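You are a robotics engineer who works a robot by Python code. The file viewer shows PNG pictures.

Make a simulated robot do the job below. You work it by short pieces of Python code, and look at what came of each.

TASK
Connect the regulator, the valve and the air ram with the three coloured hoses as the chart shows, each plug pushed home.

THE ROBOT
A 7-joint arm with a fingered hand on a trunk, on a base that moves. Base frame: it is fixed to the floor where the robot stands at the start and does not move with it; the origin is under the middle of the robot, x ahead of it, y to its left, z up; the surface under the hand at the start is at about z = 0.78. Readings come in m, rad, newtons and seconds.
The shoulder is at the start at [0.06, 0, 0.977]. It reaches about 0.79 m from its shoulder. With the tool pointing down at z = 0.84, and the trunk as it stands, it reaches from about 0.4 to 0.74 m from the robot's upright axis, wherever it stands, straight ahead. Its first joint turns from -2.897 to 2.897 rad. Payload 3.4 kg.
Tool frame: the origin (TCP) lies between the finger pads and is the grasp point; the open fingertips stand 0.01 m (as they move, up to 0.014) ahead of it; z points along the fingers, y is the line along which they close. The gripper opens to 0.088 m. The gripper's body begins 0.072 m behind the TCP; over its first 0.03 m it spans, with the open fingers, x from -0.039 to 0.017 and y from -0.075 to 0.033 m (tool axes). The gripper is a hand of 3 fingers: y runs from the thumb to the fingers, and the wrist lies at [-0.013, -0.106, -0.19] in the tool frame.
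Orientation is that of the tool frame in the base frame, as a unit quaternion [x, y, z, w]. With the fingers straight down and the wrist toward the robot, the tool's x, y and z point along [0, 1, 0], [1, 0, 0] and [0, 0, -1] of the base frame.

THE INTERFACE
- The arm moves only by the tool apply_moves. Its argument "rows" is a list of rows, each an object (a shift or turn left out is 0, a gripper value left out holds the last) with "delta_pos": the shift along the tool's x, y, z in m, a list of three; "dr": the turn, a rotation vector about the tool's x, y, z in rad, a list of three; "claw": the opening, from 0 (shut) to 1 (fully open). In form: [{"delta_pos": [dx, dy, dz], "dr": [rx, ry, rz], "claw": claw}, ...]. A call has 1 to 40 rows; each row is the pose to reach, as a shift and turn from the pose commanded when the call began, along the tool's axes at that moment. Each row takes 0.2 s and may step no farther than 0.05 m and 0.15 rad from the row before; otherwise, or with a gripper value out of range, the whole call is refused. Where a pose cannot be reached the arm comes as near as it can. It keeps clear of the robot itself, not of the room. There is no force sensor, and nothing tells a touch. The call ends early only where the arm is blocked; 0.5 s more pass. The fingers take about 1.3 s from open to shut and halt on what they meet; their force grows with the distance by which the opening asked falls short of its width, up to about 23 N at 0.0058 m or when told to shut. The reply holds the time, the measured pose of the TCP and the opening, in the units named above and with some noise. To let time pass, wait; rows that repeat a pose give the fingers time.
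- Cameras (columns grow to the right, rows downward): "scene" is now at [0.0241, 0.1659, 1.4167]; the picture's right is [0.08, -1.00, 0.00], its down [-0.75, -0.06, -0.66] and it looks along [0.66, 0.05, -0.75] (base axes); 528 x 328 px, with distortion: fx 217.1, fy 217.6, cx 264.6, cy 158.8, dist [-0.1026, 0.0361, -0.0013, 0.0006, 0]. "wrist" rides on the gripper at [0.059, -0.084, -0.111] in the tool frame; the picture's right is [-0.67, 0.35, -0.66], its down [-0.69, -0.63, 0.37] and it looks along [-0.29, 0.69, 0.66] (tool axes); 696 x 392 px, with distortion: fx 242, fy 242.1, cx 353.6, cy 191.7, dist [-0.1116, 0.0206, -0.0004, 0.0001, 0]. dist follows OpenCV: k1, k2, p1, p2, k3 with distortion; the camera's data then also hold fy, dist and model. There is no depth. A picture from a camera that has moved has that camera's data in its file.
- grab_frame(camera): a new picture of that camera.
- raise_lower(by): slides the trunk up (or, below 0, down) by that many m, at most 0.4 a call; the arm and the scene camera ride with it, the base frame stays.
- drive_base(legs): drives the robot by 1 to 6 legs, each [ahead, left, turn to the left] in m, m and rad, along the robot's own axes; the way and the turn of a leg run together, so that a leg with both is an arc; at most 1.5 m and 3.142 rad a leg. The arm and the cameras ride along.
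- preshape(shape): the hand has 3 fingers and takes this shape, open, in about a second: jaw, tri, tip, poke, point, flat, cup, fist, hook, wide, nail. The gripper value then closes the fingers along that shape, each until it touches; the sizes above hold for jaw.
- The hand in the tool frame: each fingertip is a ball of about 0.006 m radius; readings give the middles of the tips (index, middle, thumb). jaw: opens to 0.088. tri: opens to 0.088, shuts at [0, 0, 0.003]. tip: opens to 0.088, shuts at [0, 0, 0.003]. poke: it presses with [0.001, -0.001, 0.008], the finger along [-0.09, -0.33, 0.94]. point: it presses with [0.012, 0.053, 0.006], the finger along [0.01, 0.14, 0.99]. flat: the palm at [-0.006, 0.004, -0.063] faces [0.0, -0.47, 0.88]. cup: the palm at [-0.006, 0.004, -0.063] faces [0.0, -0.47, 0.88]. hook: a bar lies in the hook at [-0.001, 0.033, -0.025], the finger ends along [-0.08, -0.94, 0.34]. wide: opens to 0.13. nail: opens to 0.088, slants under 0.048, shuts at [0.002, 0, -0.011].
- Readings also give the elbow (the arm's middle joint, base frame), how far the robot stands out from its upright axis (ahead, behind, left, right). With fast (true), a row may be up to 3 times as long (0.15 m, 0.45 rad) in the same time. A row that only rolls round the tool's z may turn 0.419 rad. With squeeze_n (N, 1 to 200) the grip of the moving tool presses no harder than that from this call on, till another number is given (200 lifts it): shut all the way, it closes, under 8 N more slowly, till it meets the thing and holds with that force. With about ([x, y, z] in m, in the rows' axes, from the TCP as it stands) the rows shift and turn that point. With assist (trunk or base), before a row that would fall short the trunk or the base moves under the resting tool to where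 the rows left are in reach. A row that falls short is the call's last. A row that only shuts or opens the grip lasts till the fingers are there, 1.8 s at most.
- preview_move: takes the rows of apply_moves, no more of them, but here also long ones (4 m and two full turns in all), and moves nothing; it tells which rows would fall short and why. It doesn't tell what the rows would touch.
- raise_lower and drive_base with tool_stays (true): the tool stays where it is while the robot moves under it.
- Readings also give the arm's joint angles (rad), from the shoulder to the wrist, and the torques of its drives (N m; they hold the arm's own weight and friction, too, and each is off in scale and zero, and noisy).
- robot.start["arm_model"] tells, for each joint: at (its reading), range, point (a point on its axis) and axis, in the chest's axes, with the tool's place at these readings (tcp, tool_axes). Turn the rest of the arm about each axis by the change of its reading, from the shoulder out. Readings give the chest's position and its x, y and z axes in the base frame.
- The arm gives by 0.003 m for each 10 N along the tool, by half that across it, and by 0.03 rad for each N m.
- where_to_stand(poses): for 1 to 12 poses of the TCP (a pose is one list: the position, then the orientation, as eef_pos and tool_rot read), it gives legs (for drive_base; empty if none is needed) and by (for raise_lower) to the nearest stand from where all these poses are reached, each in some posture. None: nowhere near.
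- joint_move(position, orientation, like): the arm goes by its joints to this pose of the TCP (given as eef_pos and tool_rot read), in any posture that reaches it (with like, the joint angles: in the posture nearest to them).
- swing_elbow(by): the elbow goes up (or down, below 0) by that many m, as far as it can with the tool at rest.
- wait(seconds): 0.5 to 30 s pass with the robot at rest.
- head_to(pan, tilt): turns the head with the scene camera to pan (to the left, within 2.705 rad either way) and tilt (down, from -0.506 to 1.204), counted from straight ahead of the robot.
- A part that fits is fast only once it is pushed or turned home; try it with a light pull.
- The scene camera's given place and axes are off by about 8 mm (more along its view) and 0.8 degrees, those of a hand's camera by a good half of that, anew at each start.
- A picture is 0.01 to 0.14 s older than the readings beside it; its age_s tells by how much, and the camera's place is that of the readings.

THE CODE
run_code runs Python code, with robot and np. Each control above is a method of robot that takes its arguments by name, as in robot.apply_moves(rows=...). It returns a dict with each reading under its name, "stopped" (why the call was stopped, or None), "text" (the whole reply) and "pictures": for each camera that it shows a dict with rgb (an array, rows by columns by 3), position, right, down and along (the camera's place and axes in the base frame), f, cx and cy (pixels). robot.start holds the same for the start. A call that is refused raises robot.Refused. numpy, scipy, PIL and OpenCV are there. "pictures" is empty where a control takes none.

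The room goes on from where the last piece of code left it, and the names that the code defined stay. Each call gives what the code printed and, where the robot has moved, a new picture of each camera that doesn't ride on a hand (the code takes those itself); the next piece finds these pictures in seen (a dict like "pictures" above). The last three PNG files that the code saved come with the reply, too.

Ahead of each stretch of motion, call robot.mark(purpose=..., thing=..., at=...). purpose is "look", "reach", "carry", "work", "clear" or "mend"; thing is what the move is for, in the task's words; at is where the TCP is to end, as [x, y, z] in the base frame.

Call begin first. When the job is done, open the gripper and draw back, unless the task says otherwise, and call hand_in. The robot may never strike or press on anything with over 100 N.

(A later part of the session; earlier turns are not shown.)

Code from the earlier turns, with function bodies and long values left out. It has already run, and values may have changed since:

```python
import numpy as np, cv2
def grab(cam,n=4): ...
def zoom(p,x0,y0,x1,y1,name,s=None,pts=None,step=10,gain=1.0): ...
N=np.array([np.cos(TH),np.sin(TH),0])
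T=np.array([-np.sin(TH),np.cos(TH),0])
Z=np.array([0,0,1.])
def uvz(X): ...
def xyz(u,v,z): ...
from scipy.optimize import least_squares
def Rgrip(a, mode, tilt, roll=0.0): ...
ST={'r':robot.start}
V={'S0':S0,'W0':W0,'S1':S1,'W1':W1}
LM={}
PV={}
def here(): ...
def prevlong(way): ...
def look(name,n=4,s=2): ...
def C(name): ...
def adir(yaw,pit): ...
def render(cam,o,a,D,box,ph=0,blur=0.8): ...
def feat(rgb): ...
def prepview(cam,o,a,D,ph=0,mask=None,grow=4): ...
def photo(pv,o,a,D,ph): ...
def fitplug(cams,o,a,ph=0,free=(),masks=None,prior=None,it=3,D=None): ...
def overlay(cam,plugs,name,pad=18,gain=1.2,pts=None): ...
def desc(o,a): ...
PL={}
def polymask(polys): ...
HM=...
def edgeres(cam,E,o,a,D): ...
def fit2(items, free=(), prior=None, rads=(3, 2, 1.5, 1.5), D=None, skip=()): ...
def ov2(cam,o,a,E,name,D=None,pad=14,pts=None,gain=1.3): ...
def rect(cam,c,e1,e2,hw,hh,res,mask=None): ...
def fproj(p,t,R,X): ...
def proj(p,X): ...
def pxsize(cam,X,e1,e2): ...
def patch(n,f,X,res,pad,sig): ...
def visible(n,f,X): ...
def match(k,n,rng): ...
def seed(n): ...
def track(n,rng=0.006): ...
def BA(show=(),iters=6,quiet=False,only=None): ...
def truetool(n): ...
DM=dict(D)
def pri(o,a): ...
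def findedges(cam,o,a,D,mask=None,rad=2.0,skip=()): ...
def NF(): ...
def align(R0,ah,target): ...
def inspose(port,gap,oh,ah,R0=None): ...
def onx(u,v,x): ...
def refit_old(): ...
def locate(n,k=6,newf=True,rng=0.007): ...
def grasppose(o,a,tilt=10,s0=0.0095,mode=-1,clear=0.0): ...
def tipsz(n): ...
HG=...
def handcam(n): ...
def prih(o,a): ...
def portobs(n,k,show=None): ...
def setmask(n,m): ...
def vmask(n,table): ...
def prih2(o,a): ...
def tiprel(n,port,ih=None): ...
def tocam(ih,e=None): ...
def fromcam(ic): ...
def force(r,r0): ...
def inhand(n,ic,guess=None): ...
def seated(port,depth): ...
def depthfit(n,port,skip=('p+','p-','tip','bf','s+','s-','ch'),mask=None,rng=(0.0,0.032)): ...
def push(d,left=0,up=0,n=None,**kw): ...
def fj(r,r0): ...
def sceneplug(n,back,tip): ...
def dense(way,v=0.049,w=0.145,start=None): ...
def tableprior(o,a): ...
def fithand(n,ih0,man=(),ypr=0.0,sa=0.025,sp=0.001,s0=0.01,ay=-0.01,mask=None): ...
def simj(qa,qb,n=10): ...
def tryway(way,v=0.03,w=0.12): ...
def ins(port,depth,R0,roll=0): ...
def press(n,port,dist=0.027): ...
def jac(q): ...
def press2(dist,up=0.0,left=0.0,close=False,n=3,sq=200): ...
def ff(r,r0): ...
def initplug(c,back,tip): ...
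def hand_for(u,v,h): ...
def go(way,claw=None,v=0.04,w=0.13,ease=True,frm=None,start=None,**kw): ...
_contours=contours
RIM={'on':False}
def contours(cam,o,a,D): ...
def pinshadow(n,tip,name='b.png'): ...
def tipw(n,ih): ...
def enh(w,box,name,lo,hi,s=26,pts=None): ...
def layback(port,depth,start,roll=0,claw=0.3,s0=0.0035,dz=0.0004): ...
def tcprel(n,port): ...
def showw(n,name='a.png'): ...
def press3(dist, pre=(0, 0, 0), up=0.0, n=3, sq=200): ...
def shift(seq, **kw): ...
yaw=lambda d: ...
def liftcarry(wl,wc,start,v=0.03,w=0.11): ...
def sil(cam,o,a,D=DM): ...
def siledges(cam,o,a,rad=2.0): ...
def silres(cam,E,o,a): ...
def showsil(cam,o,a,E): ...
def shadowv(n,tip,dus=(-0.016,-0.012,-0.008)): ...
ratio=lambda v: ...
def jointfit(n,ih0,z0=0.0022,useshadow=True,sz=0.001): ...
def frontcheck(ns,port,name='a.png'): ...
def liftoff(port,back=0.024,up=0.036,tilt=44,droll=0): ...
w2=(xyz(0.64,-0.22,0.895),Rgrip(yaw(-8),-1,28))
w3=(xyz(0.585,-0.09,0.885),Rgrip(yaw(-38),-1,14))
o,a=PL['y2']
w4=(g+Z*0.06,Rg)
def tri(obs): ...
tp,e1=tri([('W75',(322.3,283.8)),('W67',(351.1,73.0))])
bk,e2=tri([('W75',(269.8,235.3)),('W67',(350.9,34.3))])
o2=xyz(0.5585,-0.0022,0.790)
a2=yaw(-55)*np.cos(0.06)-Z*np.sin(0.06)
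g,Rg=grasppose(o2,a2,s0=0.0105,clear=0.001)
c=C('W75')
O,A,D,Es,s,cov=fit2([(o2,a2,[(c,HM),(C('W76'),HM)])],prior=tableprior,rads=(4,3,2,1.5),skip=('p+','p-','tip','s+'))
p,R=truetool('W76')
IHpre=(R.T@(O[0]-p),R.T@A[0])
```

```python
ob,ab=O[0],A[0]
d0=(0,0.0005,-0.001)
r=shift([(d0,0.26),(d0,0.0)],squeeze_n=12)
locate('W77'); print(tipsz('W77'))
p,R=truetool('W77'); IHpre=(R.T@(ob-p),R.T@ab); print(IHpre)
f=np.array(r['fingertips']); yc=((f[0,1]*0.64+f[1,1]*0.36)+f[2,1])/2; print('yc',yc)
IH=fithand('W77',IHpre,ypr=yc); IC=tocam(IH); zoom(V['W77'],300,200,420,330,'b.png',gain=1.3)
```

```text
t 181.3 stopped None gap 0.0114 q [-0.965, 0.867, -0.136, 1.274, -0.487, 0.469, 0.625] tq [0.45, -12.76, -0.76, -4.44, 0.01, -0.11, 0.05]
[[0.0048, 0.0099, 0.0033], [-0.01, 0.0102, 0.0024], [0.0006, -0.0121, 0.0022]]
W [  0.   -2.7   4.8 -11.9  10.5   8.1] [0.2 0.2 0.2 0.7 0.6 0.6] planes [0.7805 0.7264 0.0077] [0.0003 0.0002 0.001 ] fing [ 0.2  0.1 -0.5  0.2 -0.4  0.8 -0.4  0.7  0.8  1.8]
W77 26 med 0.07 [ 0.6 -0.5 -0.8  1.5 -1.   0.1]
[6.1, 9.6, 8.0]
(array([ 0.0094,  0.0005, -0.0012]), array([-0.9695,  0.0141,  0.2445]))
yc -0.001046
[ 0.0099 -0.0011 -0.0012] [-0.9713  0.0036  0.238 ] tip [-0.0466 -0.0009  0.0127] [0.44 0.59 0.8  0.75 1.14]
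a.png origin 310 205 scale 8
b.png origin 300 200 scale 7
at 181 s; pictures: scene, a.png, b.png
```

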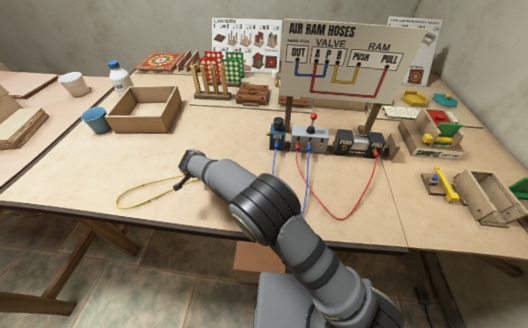

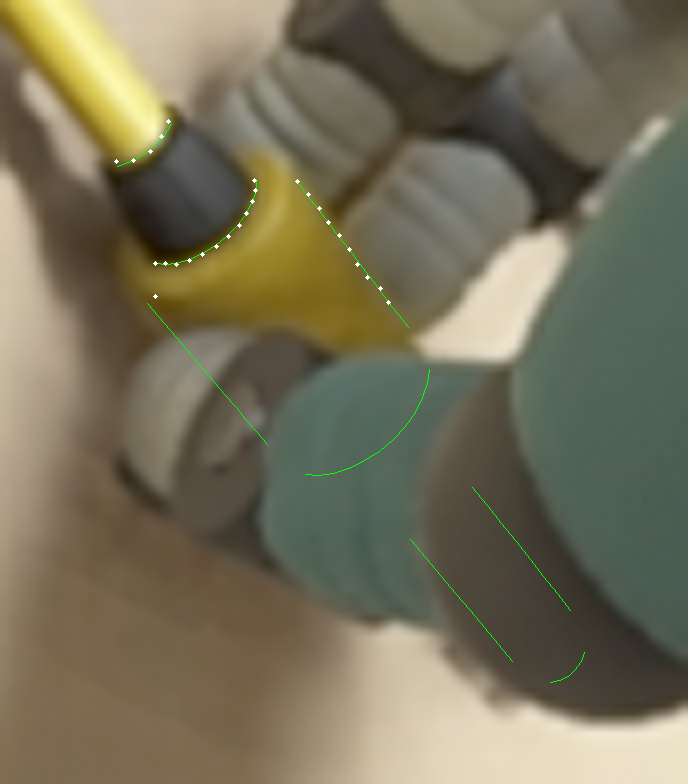

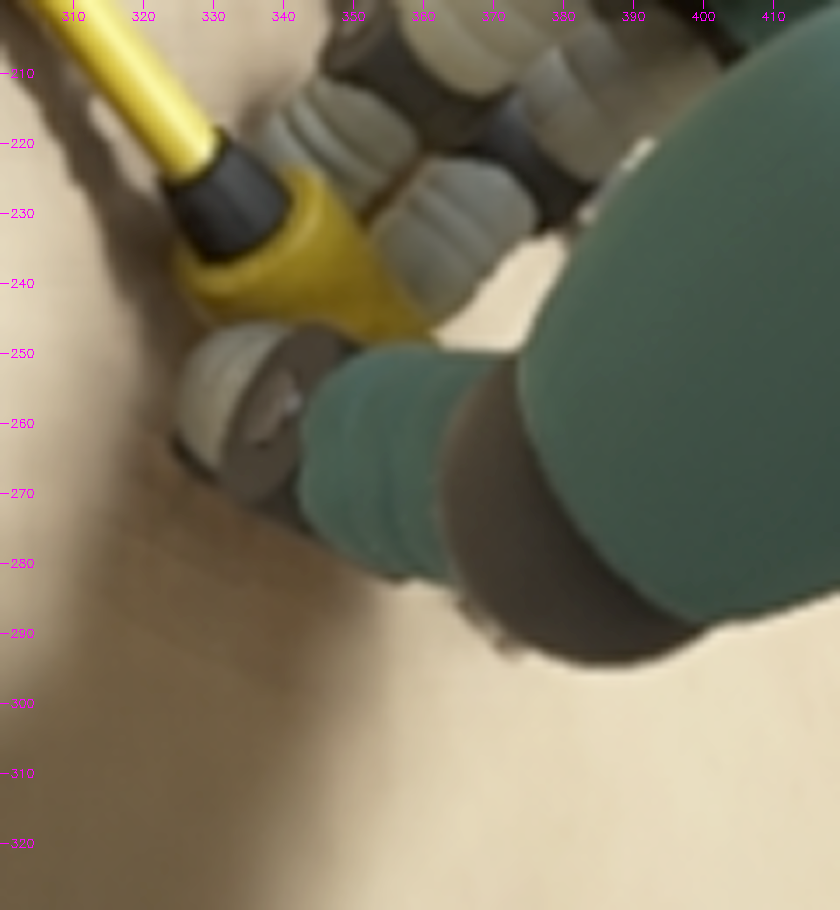

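```python
ST['thing']='yellow hose plug to ram port PUSH'
p0,R0=truetool('W77'); pe,Re=inspose('PUSH',0.033,*IH,R0=Rgrip(N,-1,13)); print(uvz(pe))
wl=[(p0+Z*0.002,R0),(p0+Z*0.005,R0),(p0+Z*0.012,R0)]
wc=[(p0+Z*0.04-T*0.03+N*0.005,Rgrip(yaw(-60),-1,11)),(xyz(0.56,-0.18,0.865),Rgrip(yaw(-68),-1,12)),(xyz(0.555,-0.36,0.87),Rgrip(yaw(-60),-1,12)),(xyz(0.565,-0.47,0.858),Rgrip(yaw(-36),-1,13)),(xyz(0.60,-0.518,0.841),Rgrip(yaw(-10),-1,13)),(pe,Re)]
r=liftcarry(wl,wc,(p0,R0),v=0.033,w=0.1)
locate('W78'); showw('W78','b.png'); portobs('W78','PUSH'); zoom(V['W78'],300,200,420,330,'a.png',gain=1.3)
```

```text
[ 0.6438 -0.5259  0.8316]
25 every row is in reach
t 187.3 stopped None gap 0.0109 q [0.342, 0.778, -0.084, 1.292, 0.791, 1.253, -2.367] tq [0.21, -13.81, 0.0, -4.26, 0.52, 0.14, 0.05]
[[0.0048, 0.0099, 0.0033], [-0.01, 0.0102, 0.0024], [0.0006, -0.0121, 0.0022]]
W [  0.   -2.8   4.8 -11.9  10.5   8.1] [0.2 0.2 0.2 0.7 0.6 0.6] planes [0.7805 0.7264 0.0078] [0.0003 0.0002 0.001 ] fing [ 0.2  0.1 -0.5  0.2 -0.4  0.7 -0.4  0.7  0.7  1.8]
W78 3 med 0.03 [ 0.2  0.4  0.4  1.9 -1.6 -0.2]
true tool [ 0.6443 -0.5247  0.8313] err mm [ 0.5  1.3 -0.3] deg [ 0.18 -0.35 -0.02]
W78 PUSH offset right/down mm [0.15 0.06]
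a.png origin 300 200 scale 7
at 187 s; pictures: scene, b.png, a.png
```

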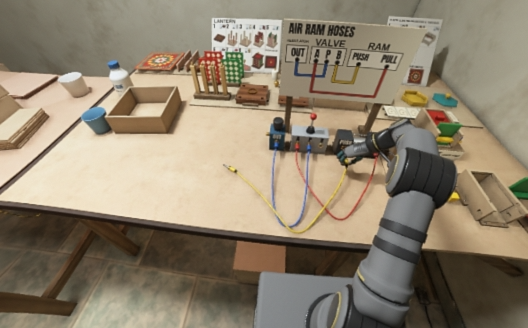

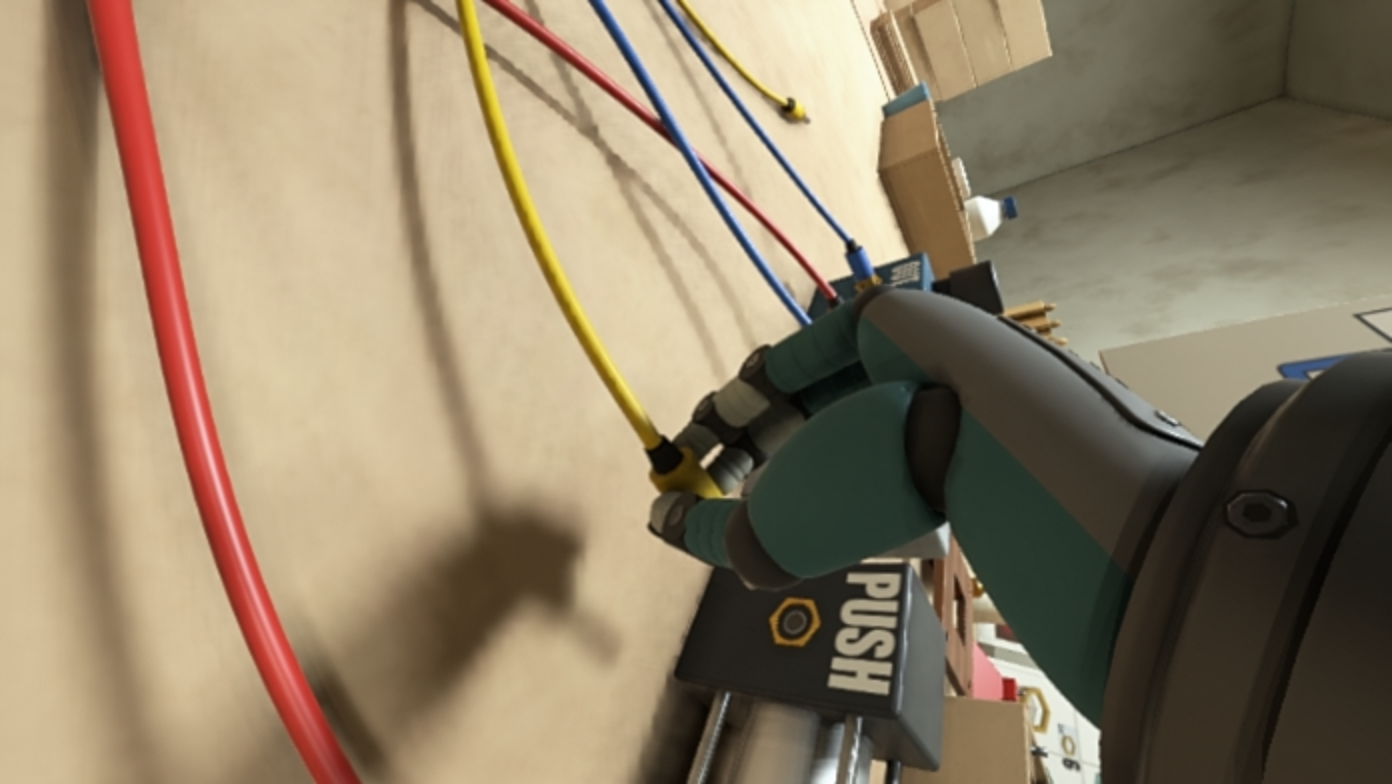

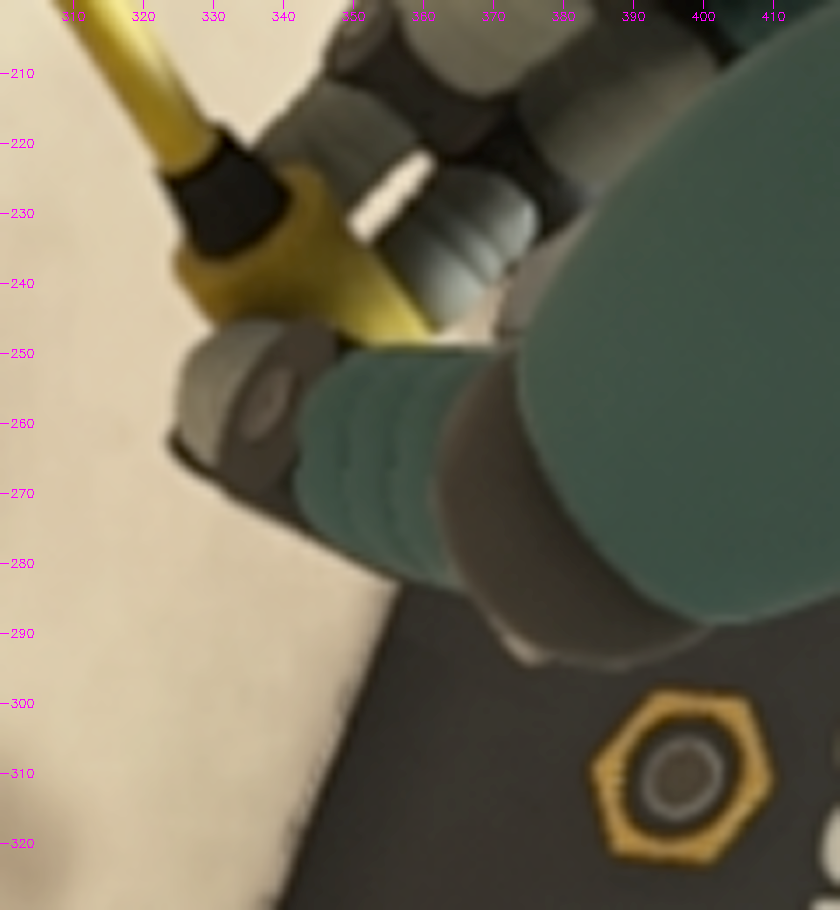

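```python
BA(only=['W78'],iters=4)
w=grab('wrist',16); V['W78']['rgb']=w['rgb']
t=jointfit('W78',fromcam(IC),z0=0.0013); tip=tiprel('W78','PUSH',t); pinshadow('W78',tip,'c.png'); print('expected ratio',ratio(uvz(tip)[1]))
c=handcam('W78'); cs=_contours(c,*t,DM); zoom(c,358,276,392,302,'b.png',step=2,gain=1.6,pts=np.vstack([proj(c,cs['p+']),proj(c,cs['tip'])]))
R0=Rgrip(N,-1,13); o_,a_=seated('PUSH',0.015); Rp=Rgrip(NF(),-1,58,-2); pp=o_-a_*0.007-Rp[:,2]*0.003
prevlong([ins('PUSH',0.0195,R0),(pp,Rp),(pp+NF()*0.03,Rp)]); print(ST['r']['text'])
```

```text
W [  0.   -2.8   4.8 -11.9  10.5   8.1] [0.2 0.2 0.2 0.7 0.6 0.6] planes [0.7805 0.7264 0.0078] [0.0003 0.0002 0.001 ] fing [ 0.2  0.1 -0.5  0.2 -0.4  0.7 -0.4  0.7  0.7  1.8]
W78 4 med 0.05 [ 0.3  0.4  0.4  2.2 -1.6  0.1]
[ 0.0096 -0.0008 -0.0008] [-0.9729 -0.0618  0.2229] tip [-0.047  -0.0044  0.0122] sd [0.29 0.37 0.55 0.53 0.65] priors [-0.6  0.1  0.4 -1.3  0.1] rms 0.67
tip - port (in,left,up) mm [-32.3  -2.2   0.6] axis yaw,pitch deg [-3.8  1.2]
W78 tip [ 0.6929 -0.5296  0.831 ] shadow offset mm [-30.9, -31.2, -31.3, -31.7] ratio -0.622
expected ratio -0.6425541820879477
b.png origin 358 276 scale 38
every row is in reach
fingertips at the last pose, as now bent (base frame): [[0.854, -0.181, 0.827], [0.861, -0.177, 0.84], [0.864, -0.2, 0.833]]
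clock: 187.3
eef_pos: [0.8018, -0.2109, 0.8304]
tool_rot: [-0.204, 0.971, 0.025, 0.119]
finger_gap: 0.0109
shape: jaw
fingertips: [[0.0048, 0.0099, 0.0033], [-0.01, 0.0102, 0.0024], [0.0006, -0.0121, 0.0022]]
joint angles: [0.342, 0.778, -0.084, 1.292, 0.791, 1.253, -2.367]
joint torques: [0.21, -13.81, 0.0, -4.26, 0.52, 0.14, 0.05]
elbow: [0.5251, -0.3259, 1.1393]
joints allow a turn about the tool's z of: [1.571, -1.222]
trunk travel left (down, up): [-0.449, 0.141]
robot x, y, heading: [0.2638, -0.3655, 0.436]
stands out: [0.583, 0.277, 0.267, 0.277]
chest position: [0.2625, -0.3654, 0.9762]
chest axes: [[0.9075, 0.42, 0.0], [-0.42, 0.9075, -0.0002], [-0.0001, 0.0002, 1.0]]
head pan, tilt: [0.082, 0.852]
at 187 s; pictures: scene, a.png, c.png, b.png
```

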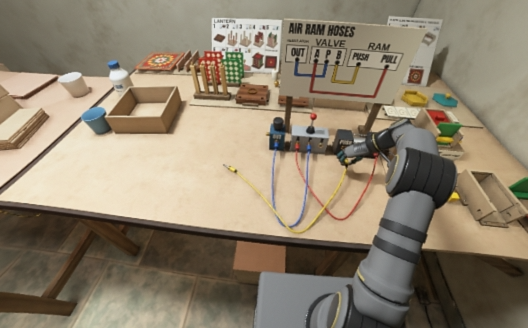

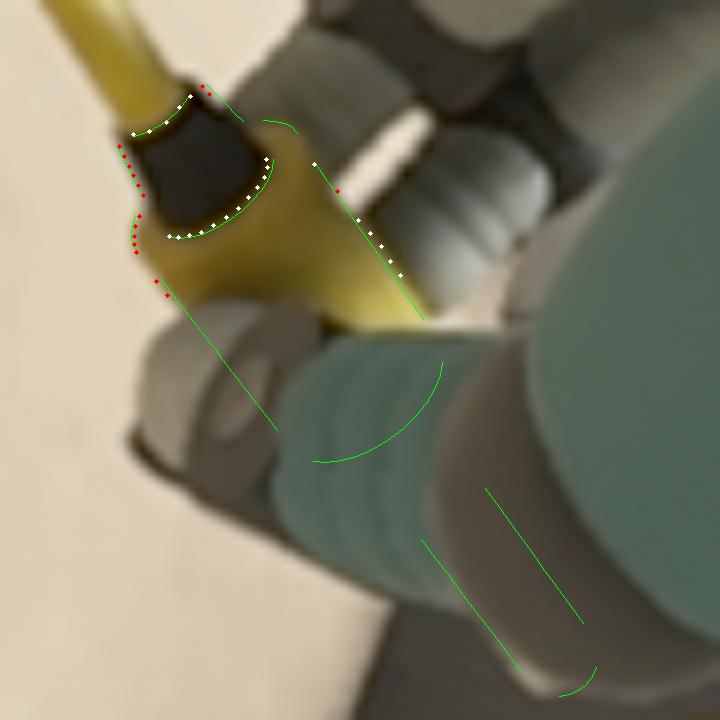

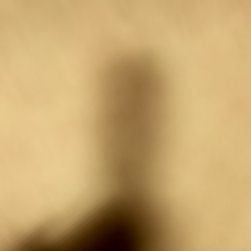

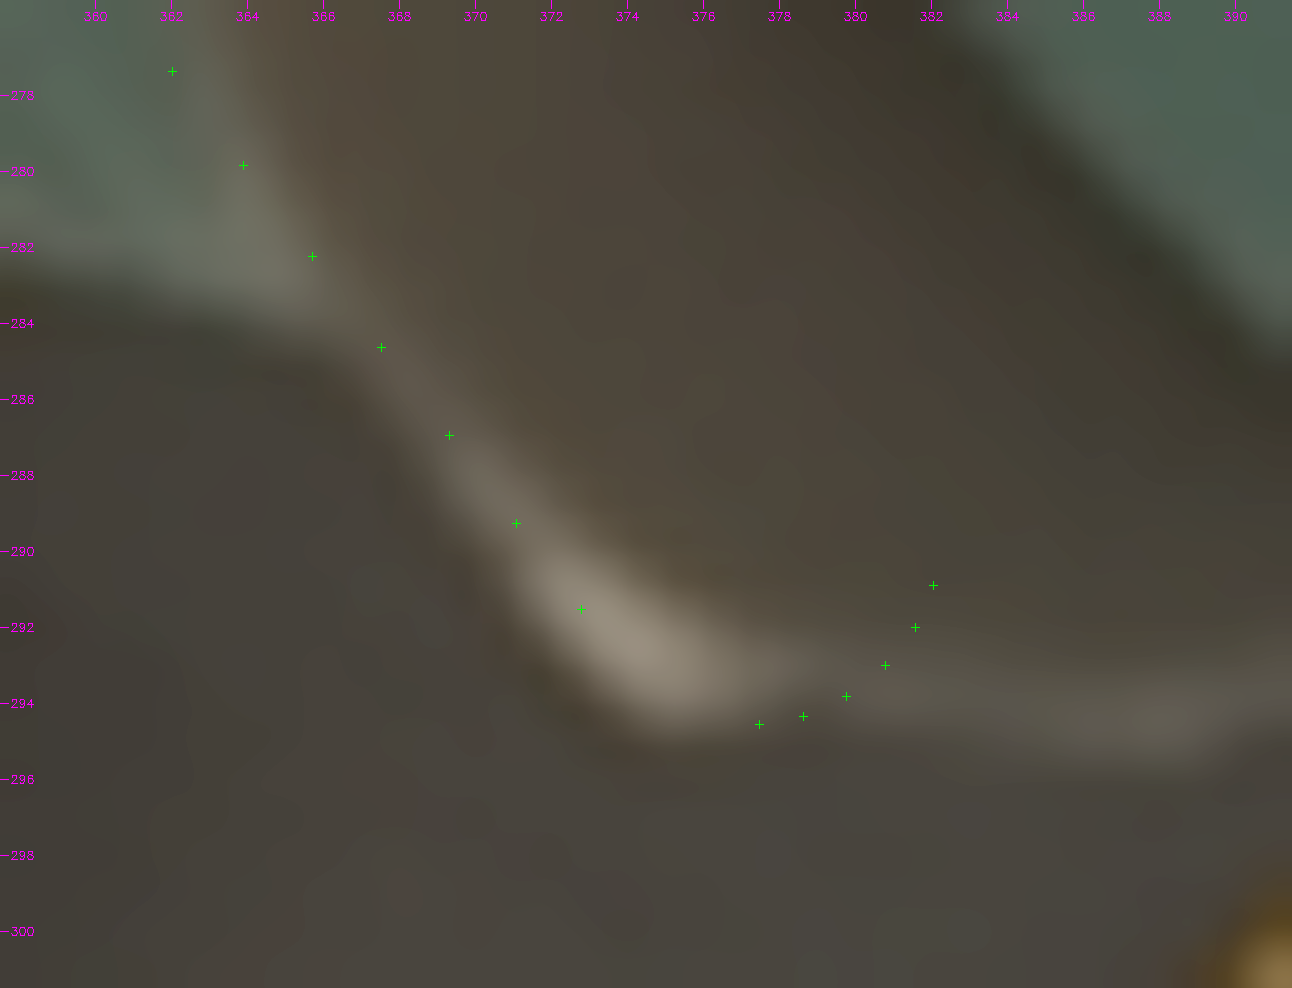

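```python
IH=(t[0],t[1]+np.array([0,-0.003,0.0])); IH=(IH[0],IH[1]/np.linalg.norm(IH[1])); IC=tocam(IH)
R0=Rgrip(N,-1,13); tg=inspose('PUSH',0.005,*IH,R0=R0)
robot.mark(purpose='carry',thing=ST['thing'],at=list(map(float,tg[0])))
r=go([tg],v=0.009,w=0.04,frm='W78')
locate('W79',k=10); 
t=jointfit('W79',IH,z0=0.0013); tiprel('W79','PUSH',t); tip=tiprel('W79','PUSH'); pinshadow('W79',tip,'c.png')
zoom(V['W79'],290,200,420,340,'b.png',gain=1.3,pts=np.array([proj(C('W79'),LM['PUSH']),proj(C('W79'),tip)]))
```

```text
t 188.6 stopped None gap 0.0109 q [0.333, 0.946, -0.08, 0.991, 0.745, 1.395, -2.286] tq [0.38, -13.98, -0.04, -4.9, 0.48, 0.22, 0.05]
4 rows; tips [[0.0048, 0.0099, 0.0033], [-0.01, 0.0102, 0.0024], [0.0006, -0.0121, 0.0022]]
W [  0.   -2.8   4.8 -11.9  10.6   8.1] [0.2 0.2 0.2 0.7 0.6 0.6] planes [0.7804 0.7264 0.0078] [0.0003 0.0002 0.001 ] fing [ 0.2  0.1 -0.5  0.2 -0.4  0.8 -0.4  0.7  0.8  1.8]
W79 3 med 0.22 [ 0.1 -0.6  0.6  1.2  1.  -0.4]
true tool [ 0.6709 -0.526   0.8332] err mm [-0.6 -0.2  1.5] deg [0.09 0.35 0.08]
[ 0.0096 -0.0007 -0.0007] [-0.9729 -0.0668  0.2214] tip [-0.047  -0.0046  0.0122] sd [0.29 0.38 0.56 0.56 0.65] priors [-0.5  0.3  0.4 -1.4  0.2] rms 0.77
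tip - port (in,left,up) mm [-5.5 -0.2  1.2] axis yaw,pitch deg [-0.  -0.3]
tip - port (in,left,up) mm [-5.6 -0.2  1.2] axis yaw,pitch deg [ 0.1 -0.4]
W79 tip [ 0.7195 -0.5278  0.8316] shadow offset mm [-33.0, -33.0, -32.6, -32.5] ratio -0.64
b.png origin 290 200 scale 7
at 189 s; pictures: scene, a.png, c.png, b.png
```

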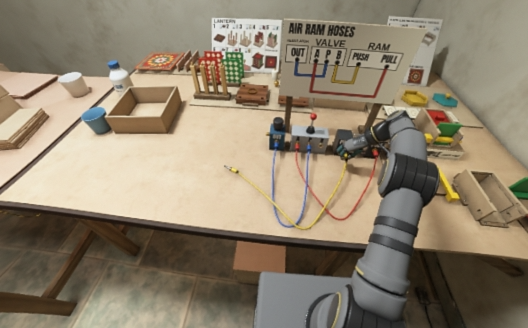

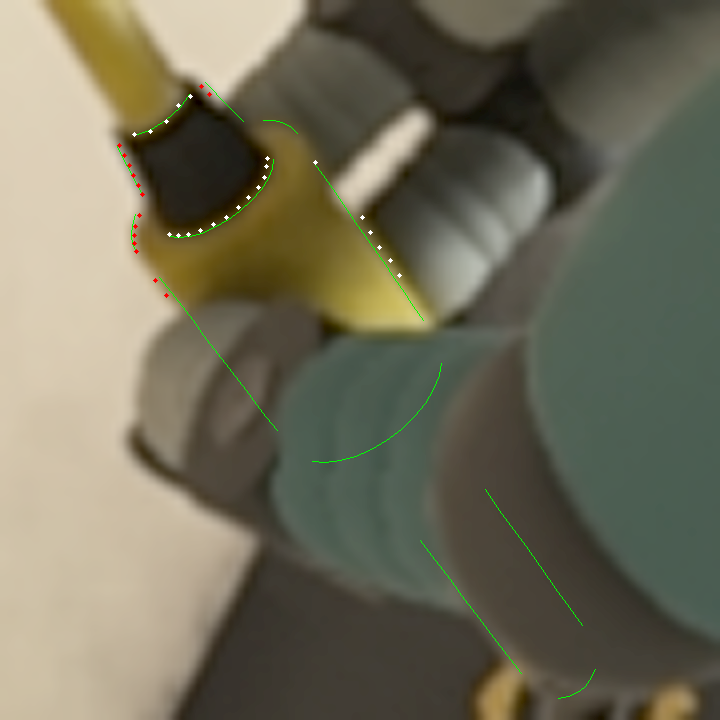

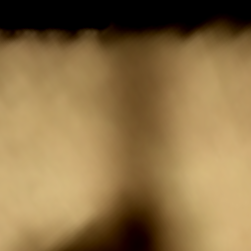

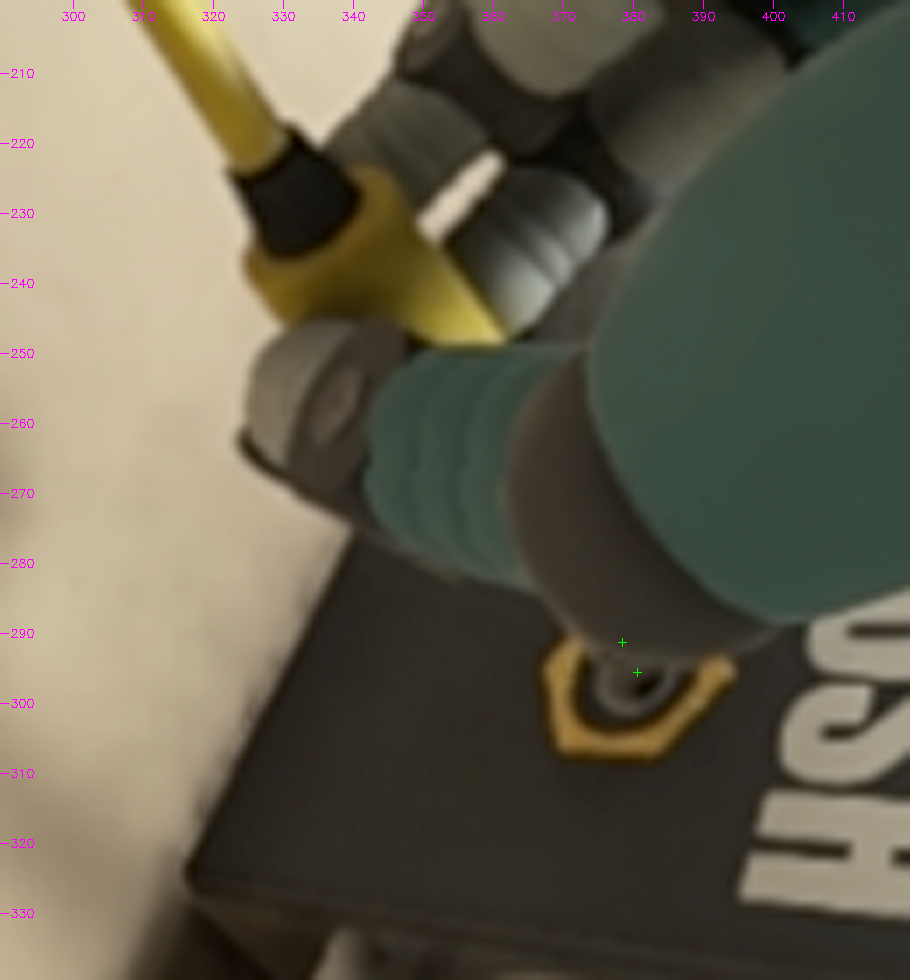

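```python
way=[ins('PUSH',-0.002,R0),ins('PUSH',0.006,R0),ins('PUSH',0.0185,R0)]
way=[(p-Z*0.0003-T*0.0002,R) for p,R in way]
robot.mark(purpose='work',thing=ST['thing'],at=list(map(float,way[-1][0])))
r0=ST['r']; r=go(way,v=0.005,ease=False,frm='W79'); ff(r,r0)
locate('W80'); tiprel('W80','PUSH'); d=depthfit('W80','PUSH',mask=HG); ov2(C('W80'),*ST['fit'],ST['E'],'a.png',pad=25)
```

```text
t 190.2 stopped None gap 0.0108 q [0.332, 1.086, -0.073, 0.747, 0.74, 1.461, -2.21] tq [-0.09, -15.3, 0.55, -6.31, 1.11, -1.21, -0.11]
5 rows; tips [[0.0048, 0.0099, 0.0033], [-0.0095, 0.009, 0.0029], [0.0018, -0.0119, 0.0018]]
F (in,left,up) [ 7.  -0.2 -0. ]
W [  0.   -2.8   4.8 -11.9  10.5   8.1] [0.2 0.2 0.2 0.7 0.6 0.6] planes [0.7805 0.7264 0.0079] [0.0003 0.0002 0.001 ] fing [ 0.2  0.1 -0.5  0.2 -0.4  0.8 -0.4  0.7  0.8  1.8]
W80 2 med 0.10 [-0.1 -0.3 -0.4 -2.2 -0.   0.4]
true tool [ 0.6937 -0.5258  0.832 ] err mm [-1.2  0.4  0.6] deg [-0.08 -0.06  0.15]
tip - port (in,left,up) mm [17.3  0.3  0.4] axis yaw,pitch deg [0.2 0.1]
W80 PUSH edges 12 depth mm 14.2 rear off axis mm 0.4
a.png origin 296 190 scale 6
at 190 s; pictures: scene, a.png
```

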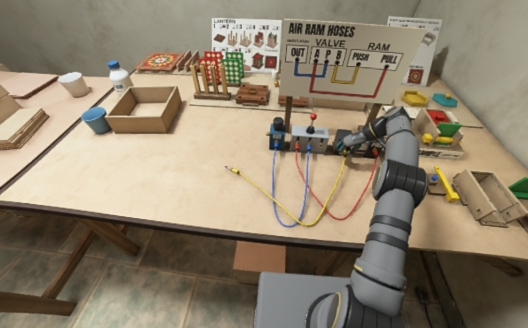

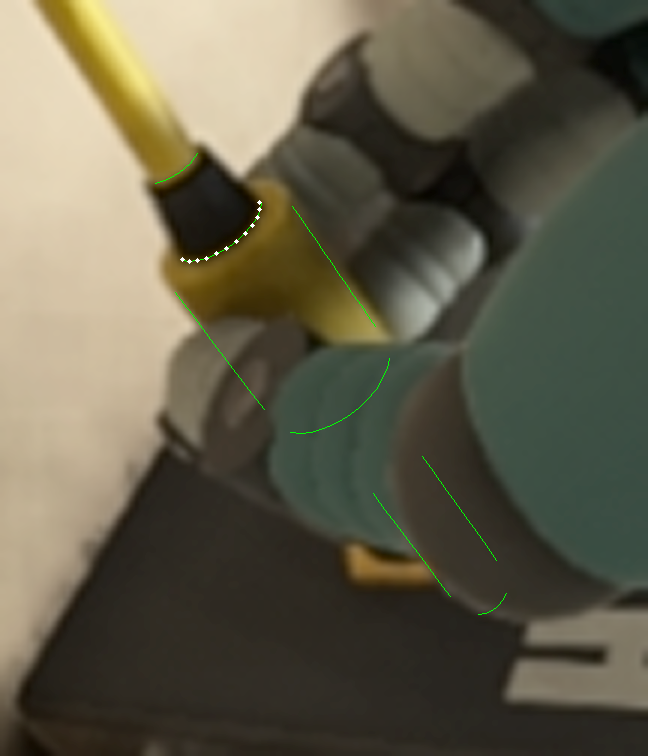

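```python
ST['thing']='yellow hose plug in ram port PUSH'
rb=layback('PUSH',0.0145,way[-1],roll=-4,claw=0.27,s0=-0.007,dz=-0.0008)
locate('W81'); tcprel('W81','PUSH'); d=depthfit('W81','PUSH',skip=('p+','p-','tip'),mask=HM); showw('W81'); ov2(C('W81'),*ST['fit'],ST['E'],'b.png',pad=40)
```

```text
every row is in reach
t 193.5 stopped None gap 0.0242 q [1.319, 1.068, 1.107, 1.796, 0.417, 0.394, -3.028] tq [0.71, -9.52, 5.51, -2.06, 0.29, 0.18, 0.03]
W [ -0.   -2.7   4.9 -11.9  10.6   8.1] [0.2 0.2 0.2 0.7 0.6 0.6] planes [0.7804 0.7263 0.0083] [0.0003 0.0002 0.001 ] fing [ 0.3  0.  -0.4  0.2 -0.3  0.7 -0.3  0.7  0.9  1.8]
W81 6 med 0.19 [ 1.1  1.2 -0.1  0.8 -1.8  0.4]
true tool [ 0.6728 -0.5277  0.8321] err mm [ 1.  -0.7  1. ] deg [-0.25 -0.37  0.18]
TCP - port (in,left,up) mm [-52.2  -0.5   1.9]
   index [-52.7  17.   -5.2]
   middle [-45.3  17.1   6.5]
   thumb [-50.  -19.    2.8]
W81 PUSH edges 26 depth mm 13.2 rear off axis mm -0.6
b.png origin 284 198 scale 6
at 193 s; pictures: scene, a.png, b.png
```

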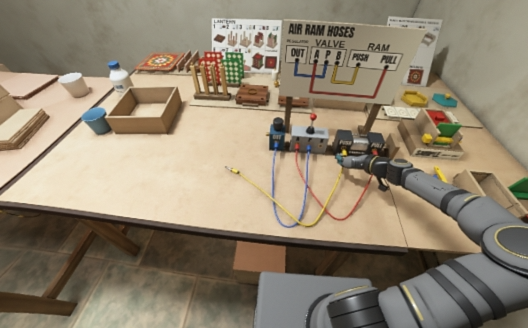

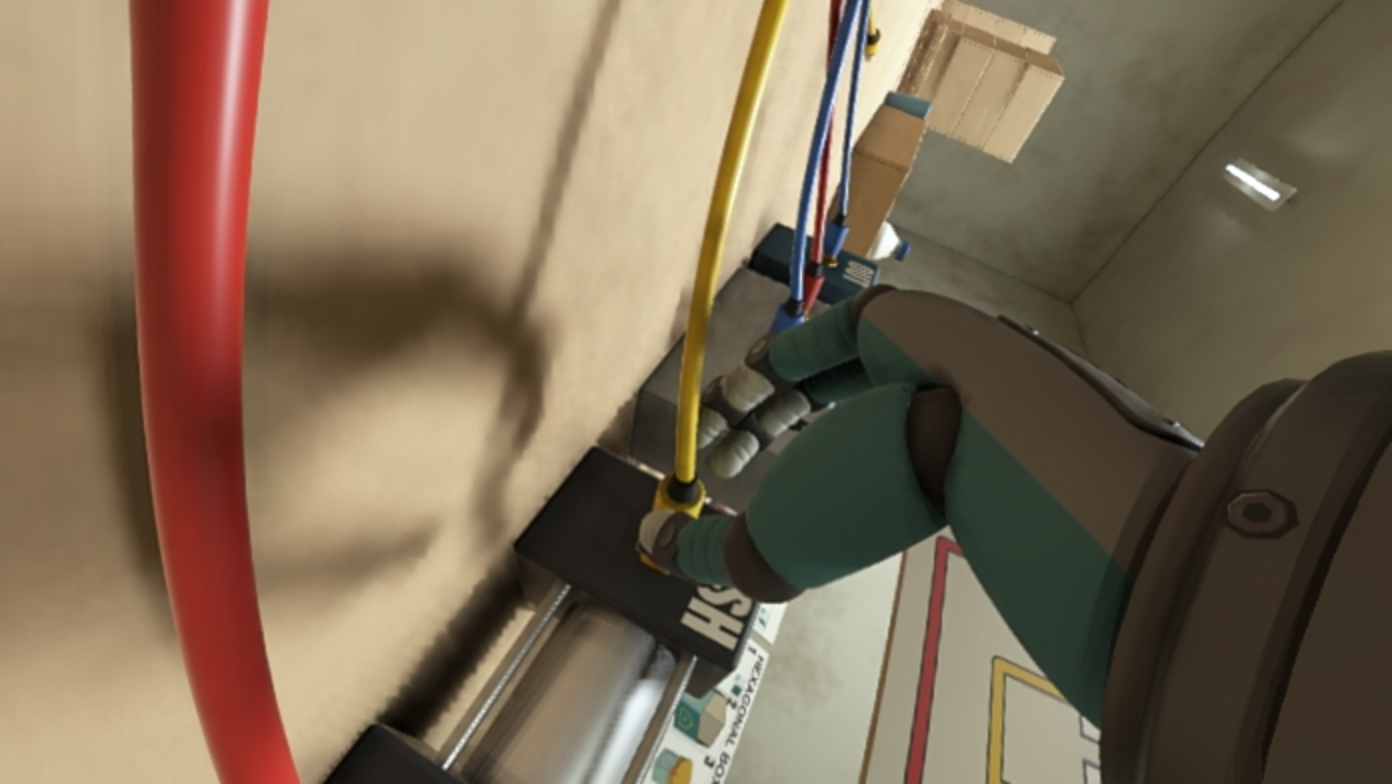

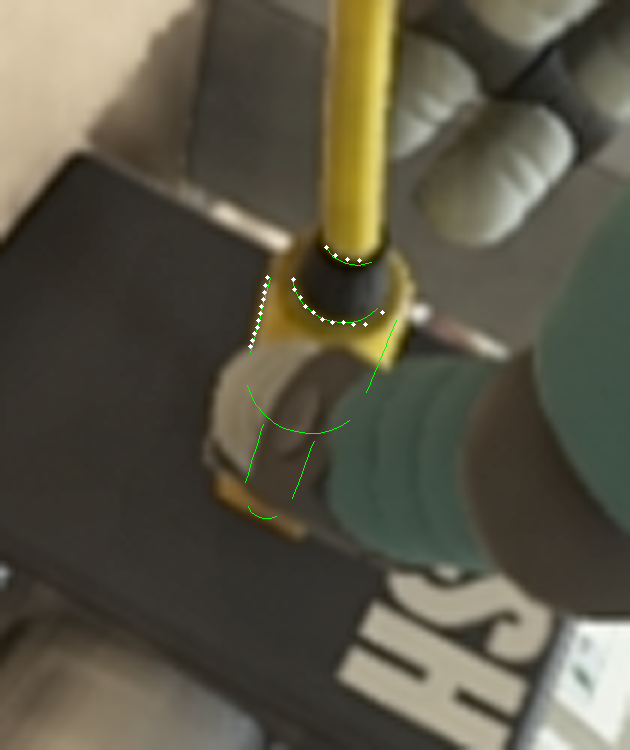

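```python
print(robot.start['arm_model'])
robot.mark(purpose='work',thing=ST['thing'],at=list(map(float,LM['PUSH']-NF()*0.037+Z*0.001)))
d0=(-0.0018,0.0006,-0.0012)
r=shift([(d0,0.2),(d0,0.0)],squeeze_n=14); ff(r,rb)
locate('W82'); v_=tcprel('W82','PUSH'); zoom(V['W82'],290,190,400,320,'b.png',gain=1.3,pts=np.array([proj(C('W82'),LM['PUSH'])]))
p,R=here(); prevlong([(p+NF()*0.032,R)])
```

```text
{'at': [-0.08395, -0.00524, -0.04154, 1.13569, -0.02618, 1.36589, 0.0391], 'range': [[-2.86234, 2.86234], [-1.46608, 2.05949], [-2.56563, 2.56563], [0.03491, 2.56563], [-2.86234, 2.86234], [-2.00713, 2.00713], [-3.00197, 3.00197]], 'point': [[0.0604, -0.0005, -0.1532], [0.0604, -0.0006, 0.0003], [0.0601, -0.0006, 0.0784], [0.0934, 0.0006, 0.2609], [0.1687, 0.0038, 0.3342], [0.3596, 0.0118, 0.4242], [0.4017, 0.0118, 0.3682]], 'axis': [[-0.0005, 0.0006, -1.0], [-0.0838, 0.9965, 0.0006], [-0.0048, -0.001, 1.0], [-0.0423, 0.9991, 0.0008], [0.904, 0.0379, 0.4259], [-0.0311, 0.9993, -0.0229], [0.6014, 0.0004, -0.7989]], 'slides': [False, False, False, False, False, False, False], 'tcp': [0.4654, 0.0245, 0.2343], 'tool_axes': [[0.0001, 1.0, 0.0005], [1.0, -0.0001, -0.0005], [-0.0005, 0.0005, -1.0]]}
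t 195.2 stopped None gap 0.0013 q [1.335, 1.08, 1.127, 1.81, 0.372, 0.384, -2.993] tq [1.33, -9.96, 4.88, -3.13, 0.29, -0.41, -0.02]
[[0.005, 0.0041, 0.0048], [-0.0093, 0.0052, 0.0035], [-0.0005, -0.0113, 0.0034]]
F (in,left,up) [ 2.3 -1.7 -1.1]
W [ -0.1  -2.8   4.8 -12.   10.7   8.2] [0.2 0.2 0.2 0.7 0.6 0.6] planes [0.7804 0.7263 0.0079] [0.0003 0.0002 0.001 ] fing [ 0.3  0.  -0.4  0.2 -0.3  0.7 -0.3  0.7  0.9  1.8]
W82 5 med 0.38 [ 0.2  0.4 -0.9 -0.9  0.8  3.5]
TCP - port (in,left,up) mm [-54.5   1.6   0.9]
   index [-53.1   5.2  -6.2]
   middle [-46.7   7.3   6.6]
   thumb [-51.3  -9.8   0.3]
b.png origin 290 190 scale 7
every row is in reach
fingertips at the last pose, as now bent (base frame): [[0.856, -0.185, 0.822], [0.861, -0.183, 0.835], [0.863, -0.198, 0.829]]
at 195 s; pictures: scene, b.png
```

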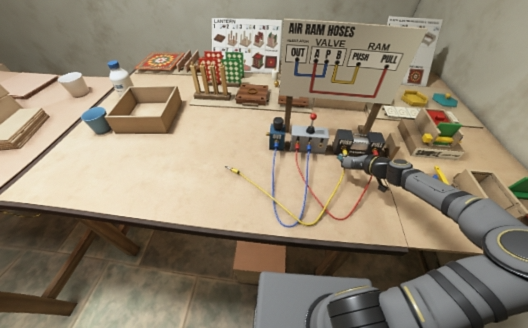

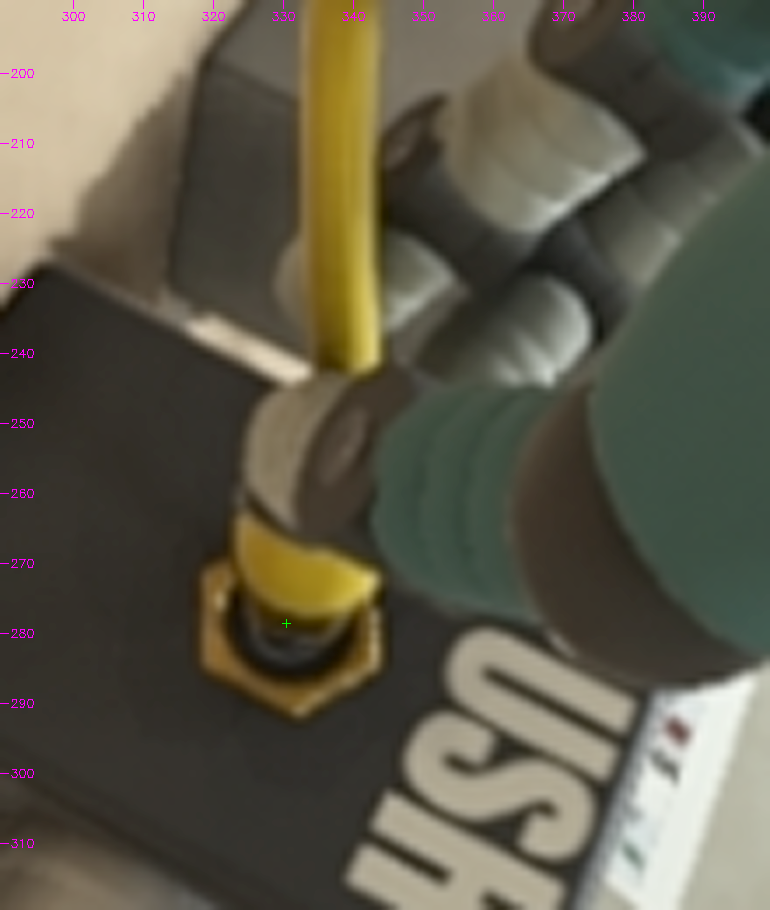

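```python
r=press2(0.0265,up=-0.0003,left=-0.0008,n=5,sq=200)
locate('W83'); tcprel('W83','PUSH'); frontcheck(['W82','W83'],'PUSH')
```

```text
t 197.0 stopped None gap 0.0036 q [1.286, 1.141, 1.147, 1.721, 0.211, 0.4, -2.848] tq [-0.27, -11.13, 6.67, -9.06, 0.44, -3.82, -0.34]
[[0.007, 0.0038, 0.004], [-0.0088, 0.003, 0.0], [0.0024, -0.011, 0.0019]]
F (in,left,up) [28.3 -3.  -5.2]
W [ -0.1  -2.7   4.8 -11.9  10.7   8.1] [0.2 0.2 0.2 0.7 0.5 0.6] planes [0.7804 0.7262 0.0084] [0.0003 0.0002 0.001 ] fing [ 0.3  0.1 -0.4  0.2 -0.3  0.7 -0.3  0.7  0.9  1.8]
W83 1 med 0.01 [ 0.2 -0.  -0.1 -0.4  0.  -1.1]
TCP - port (in,left,up) mm [-36.4  -2.3   1.5]
   index [-36.7   0.9  -6.8]
   middle [-31.8   1.2   8.8]
   thumb [-36.  -13.5  -0.7]
at 198 s; pictures: scene, a.png
```

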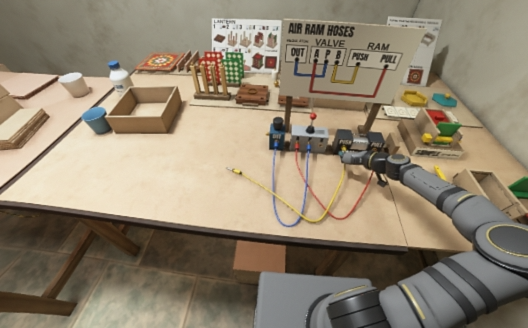

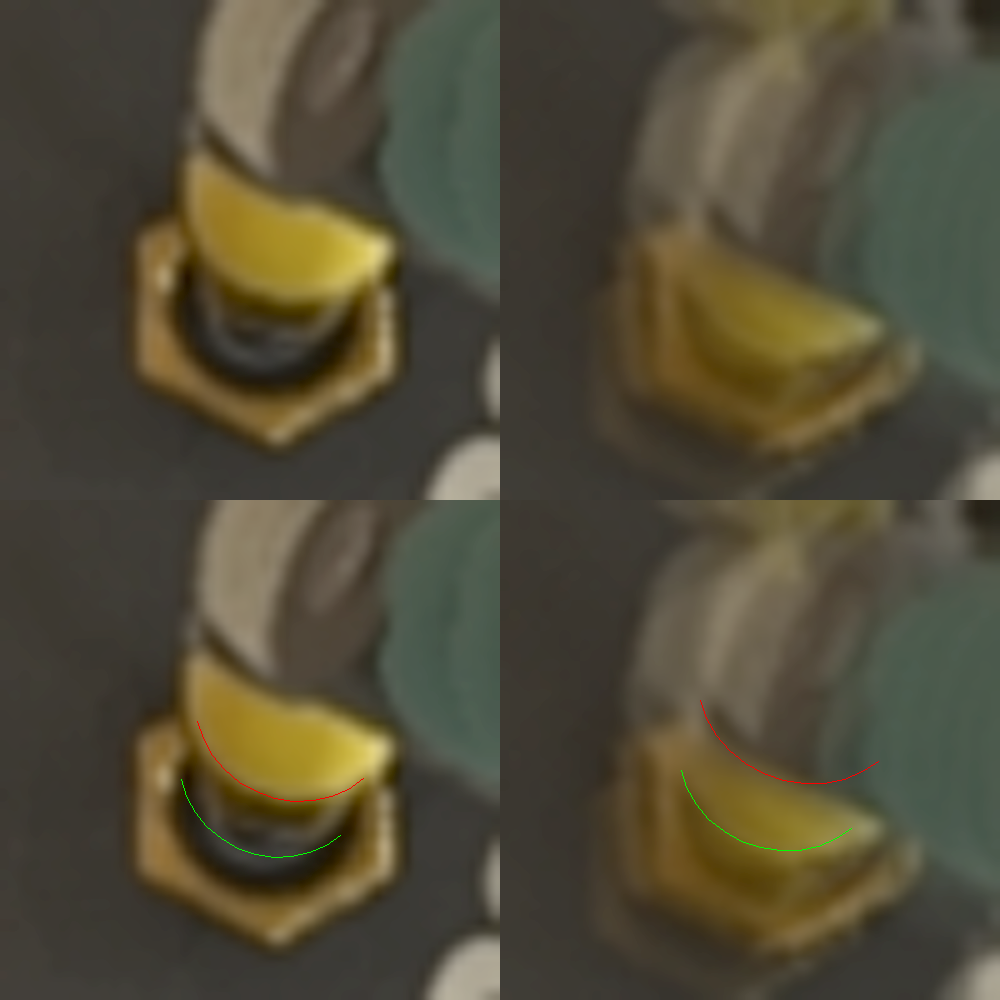

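```python
g_=robot.grab_frame(camera='wrist'); print(g_['text'][:700]); 
if 'fingertips' in g_: ST['r']=g_
w=look('W84',4); zoom(w,270,170,420,340,'b.png',gain=1.3)
```

```text
taken
b.png origin 270 170 scale 5
at 198 s; pictures: b.png
```

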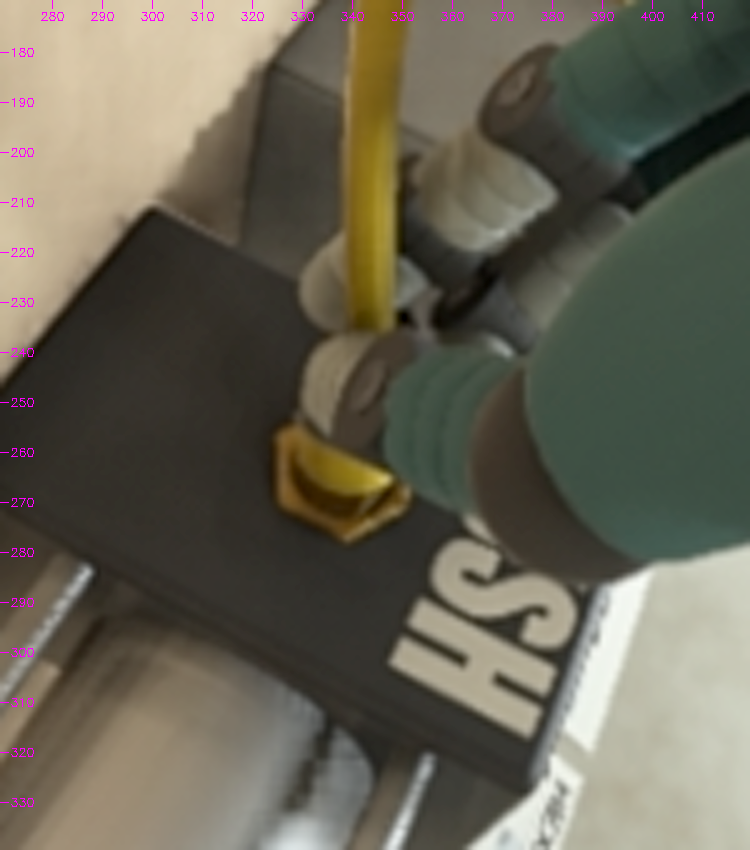

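```python
r=liftoff('PUSH')
locate('W85'); d=depthfit('W85','PUSH',skip=('p+','p-','tip'),mask=HM); ov2(C('W85'),*ST['fit'],ST['E'],'b.png',pad=50)
S=grab('scene',10); V['S9']=S; PV['S9']=PV['S1'].copy()
zoom(S,215,155,260,190,'a.png',step=5); zoom(S,200,120,400,260,'c.png',step=20)
```

```text
z tool after [ 0.6962 -0.0414 -0.7167]
t 199.7 stopped None gap 0.0297 q [1.218, 0.934, 1.119, 1.635, 0.075, 0.618, -2.407] tq [-0.14, -10.54, 4.54, -3.34, 0.44, -0.04, 0.1]
W [ -0.1  -2.8   4.8 -12.1  10.8   8.2] [0.2 0.2 0.2 0.7 0.5 0.6] planes [0.7804 0.7262 0.0082] [0.0003 0.0002 0.001 ] fing [ 0.3  0.  -0.4  0.2 -0.3  0.7 -0.2  0.7  1.   1.8]
W85 2 med 0.07 [ 0.4  0.9 -0.6 -1.7  0.5 -2.5]
W85 PUSH edges 50 depth mm 27.3 rear off axis mm 1.1
b.png origin 242 184 scale 5
a.png origin 215 155 scale 28
c.png origin 200 120 scale 7
at 200 s; pictures: scene, b.png, a.png, c.png
```

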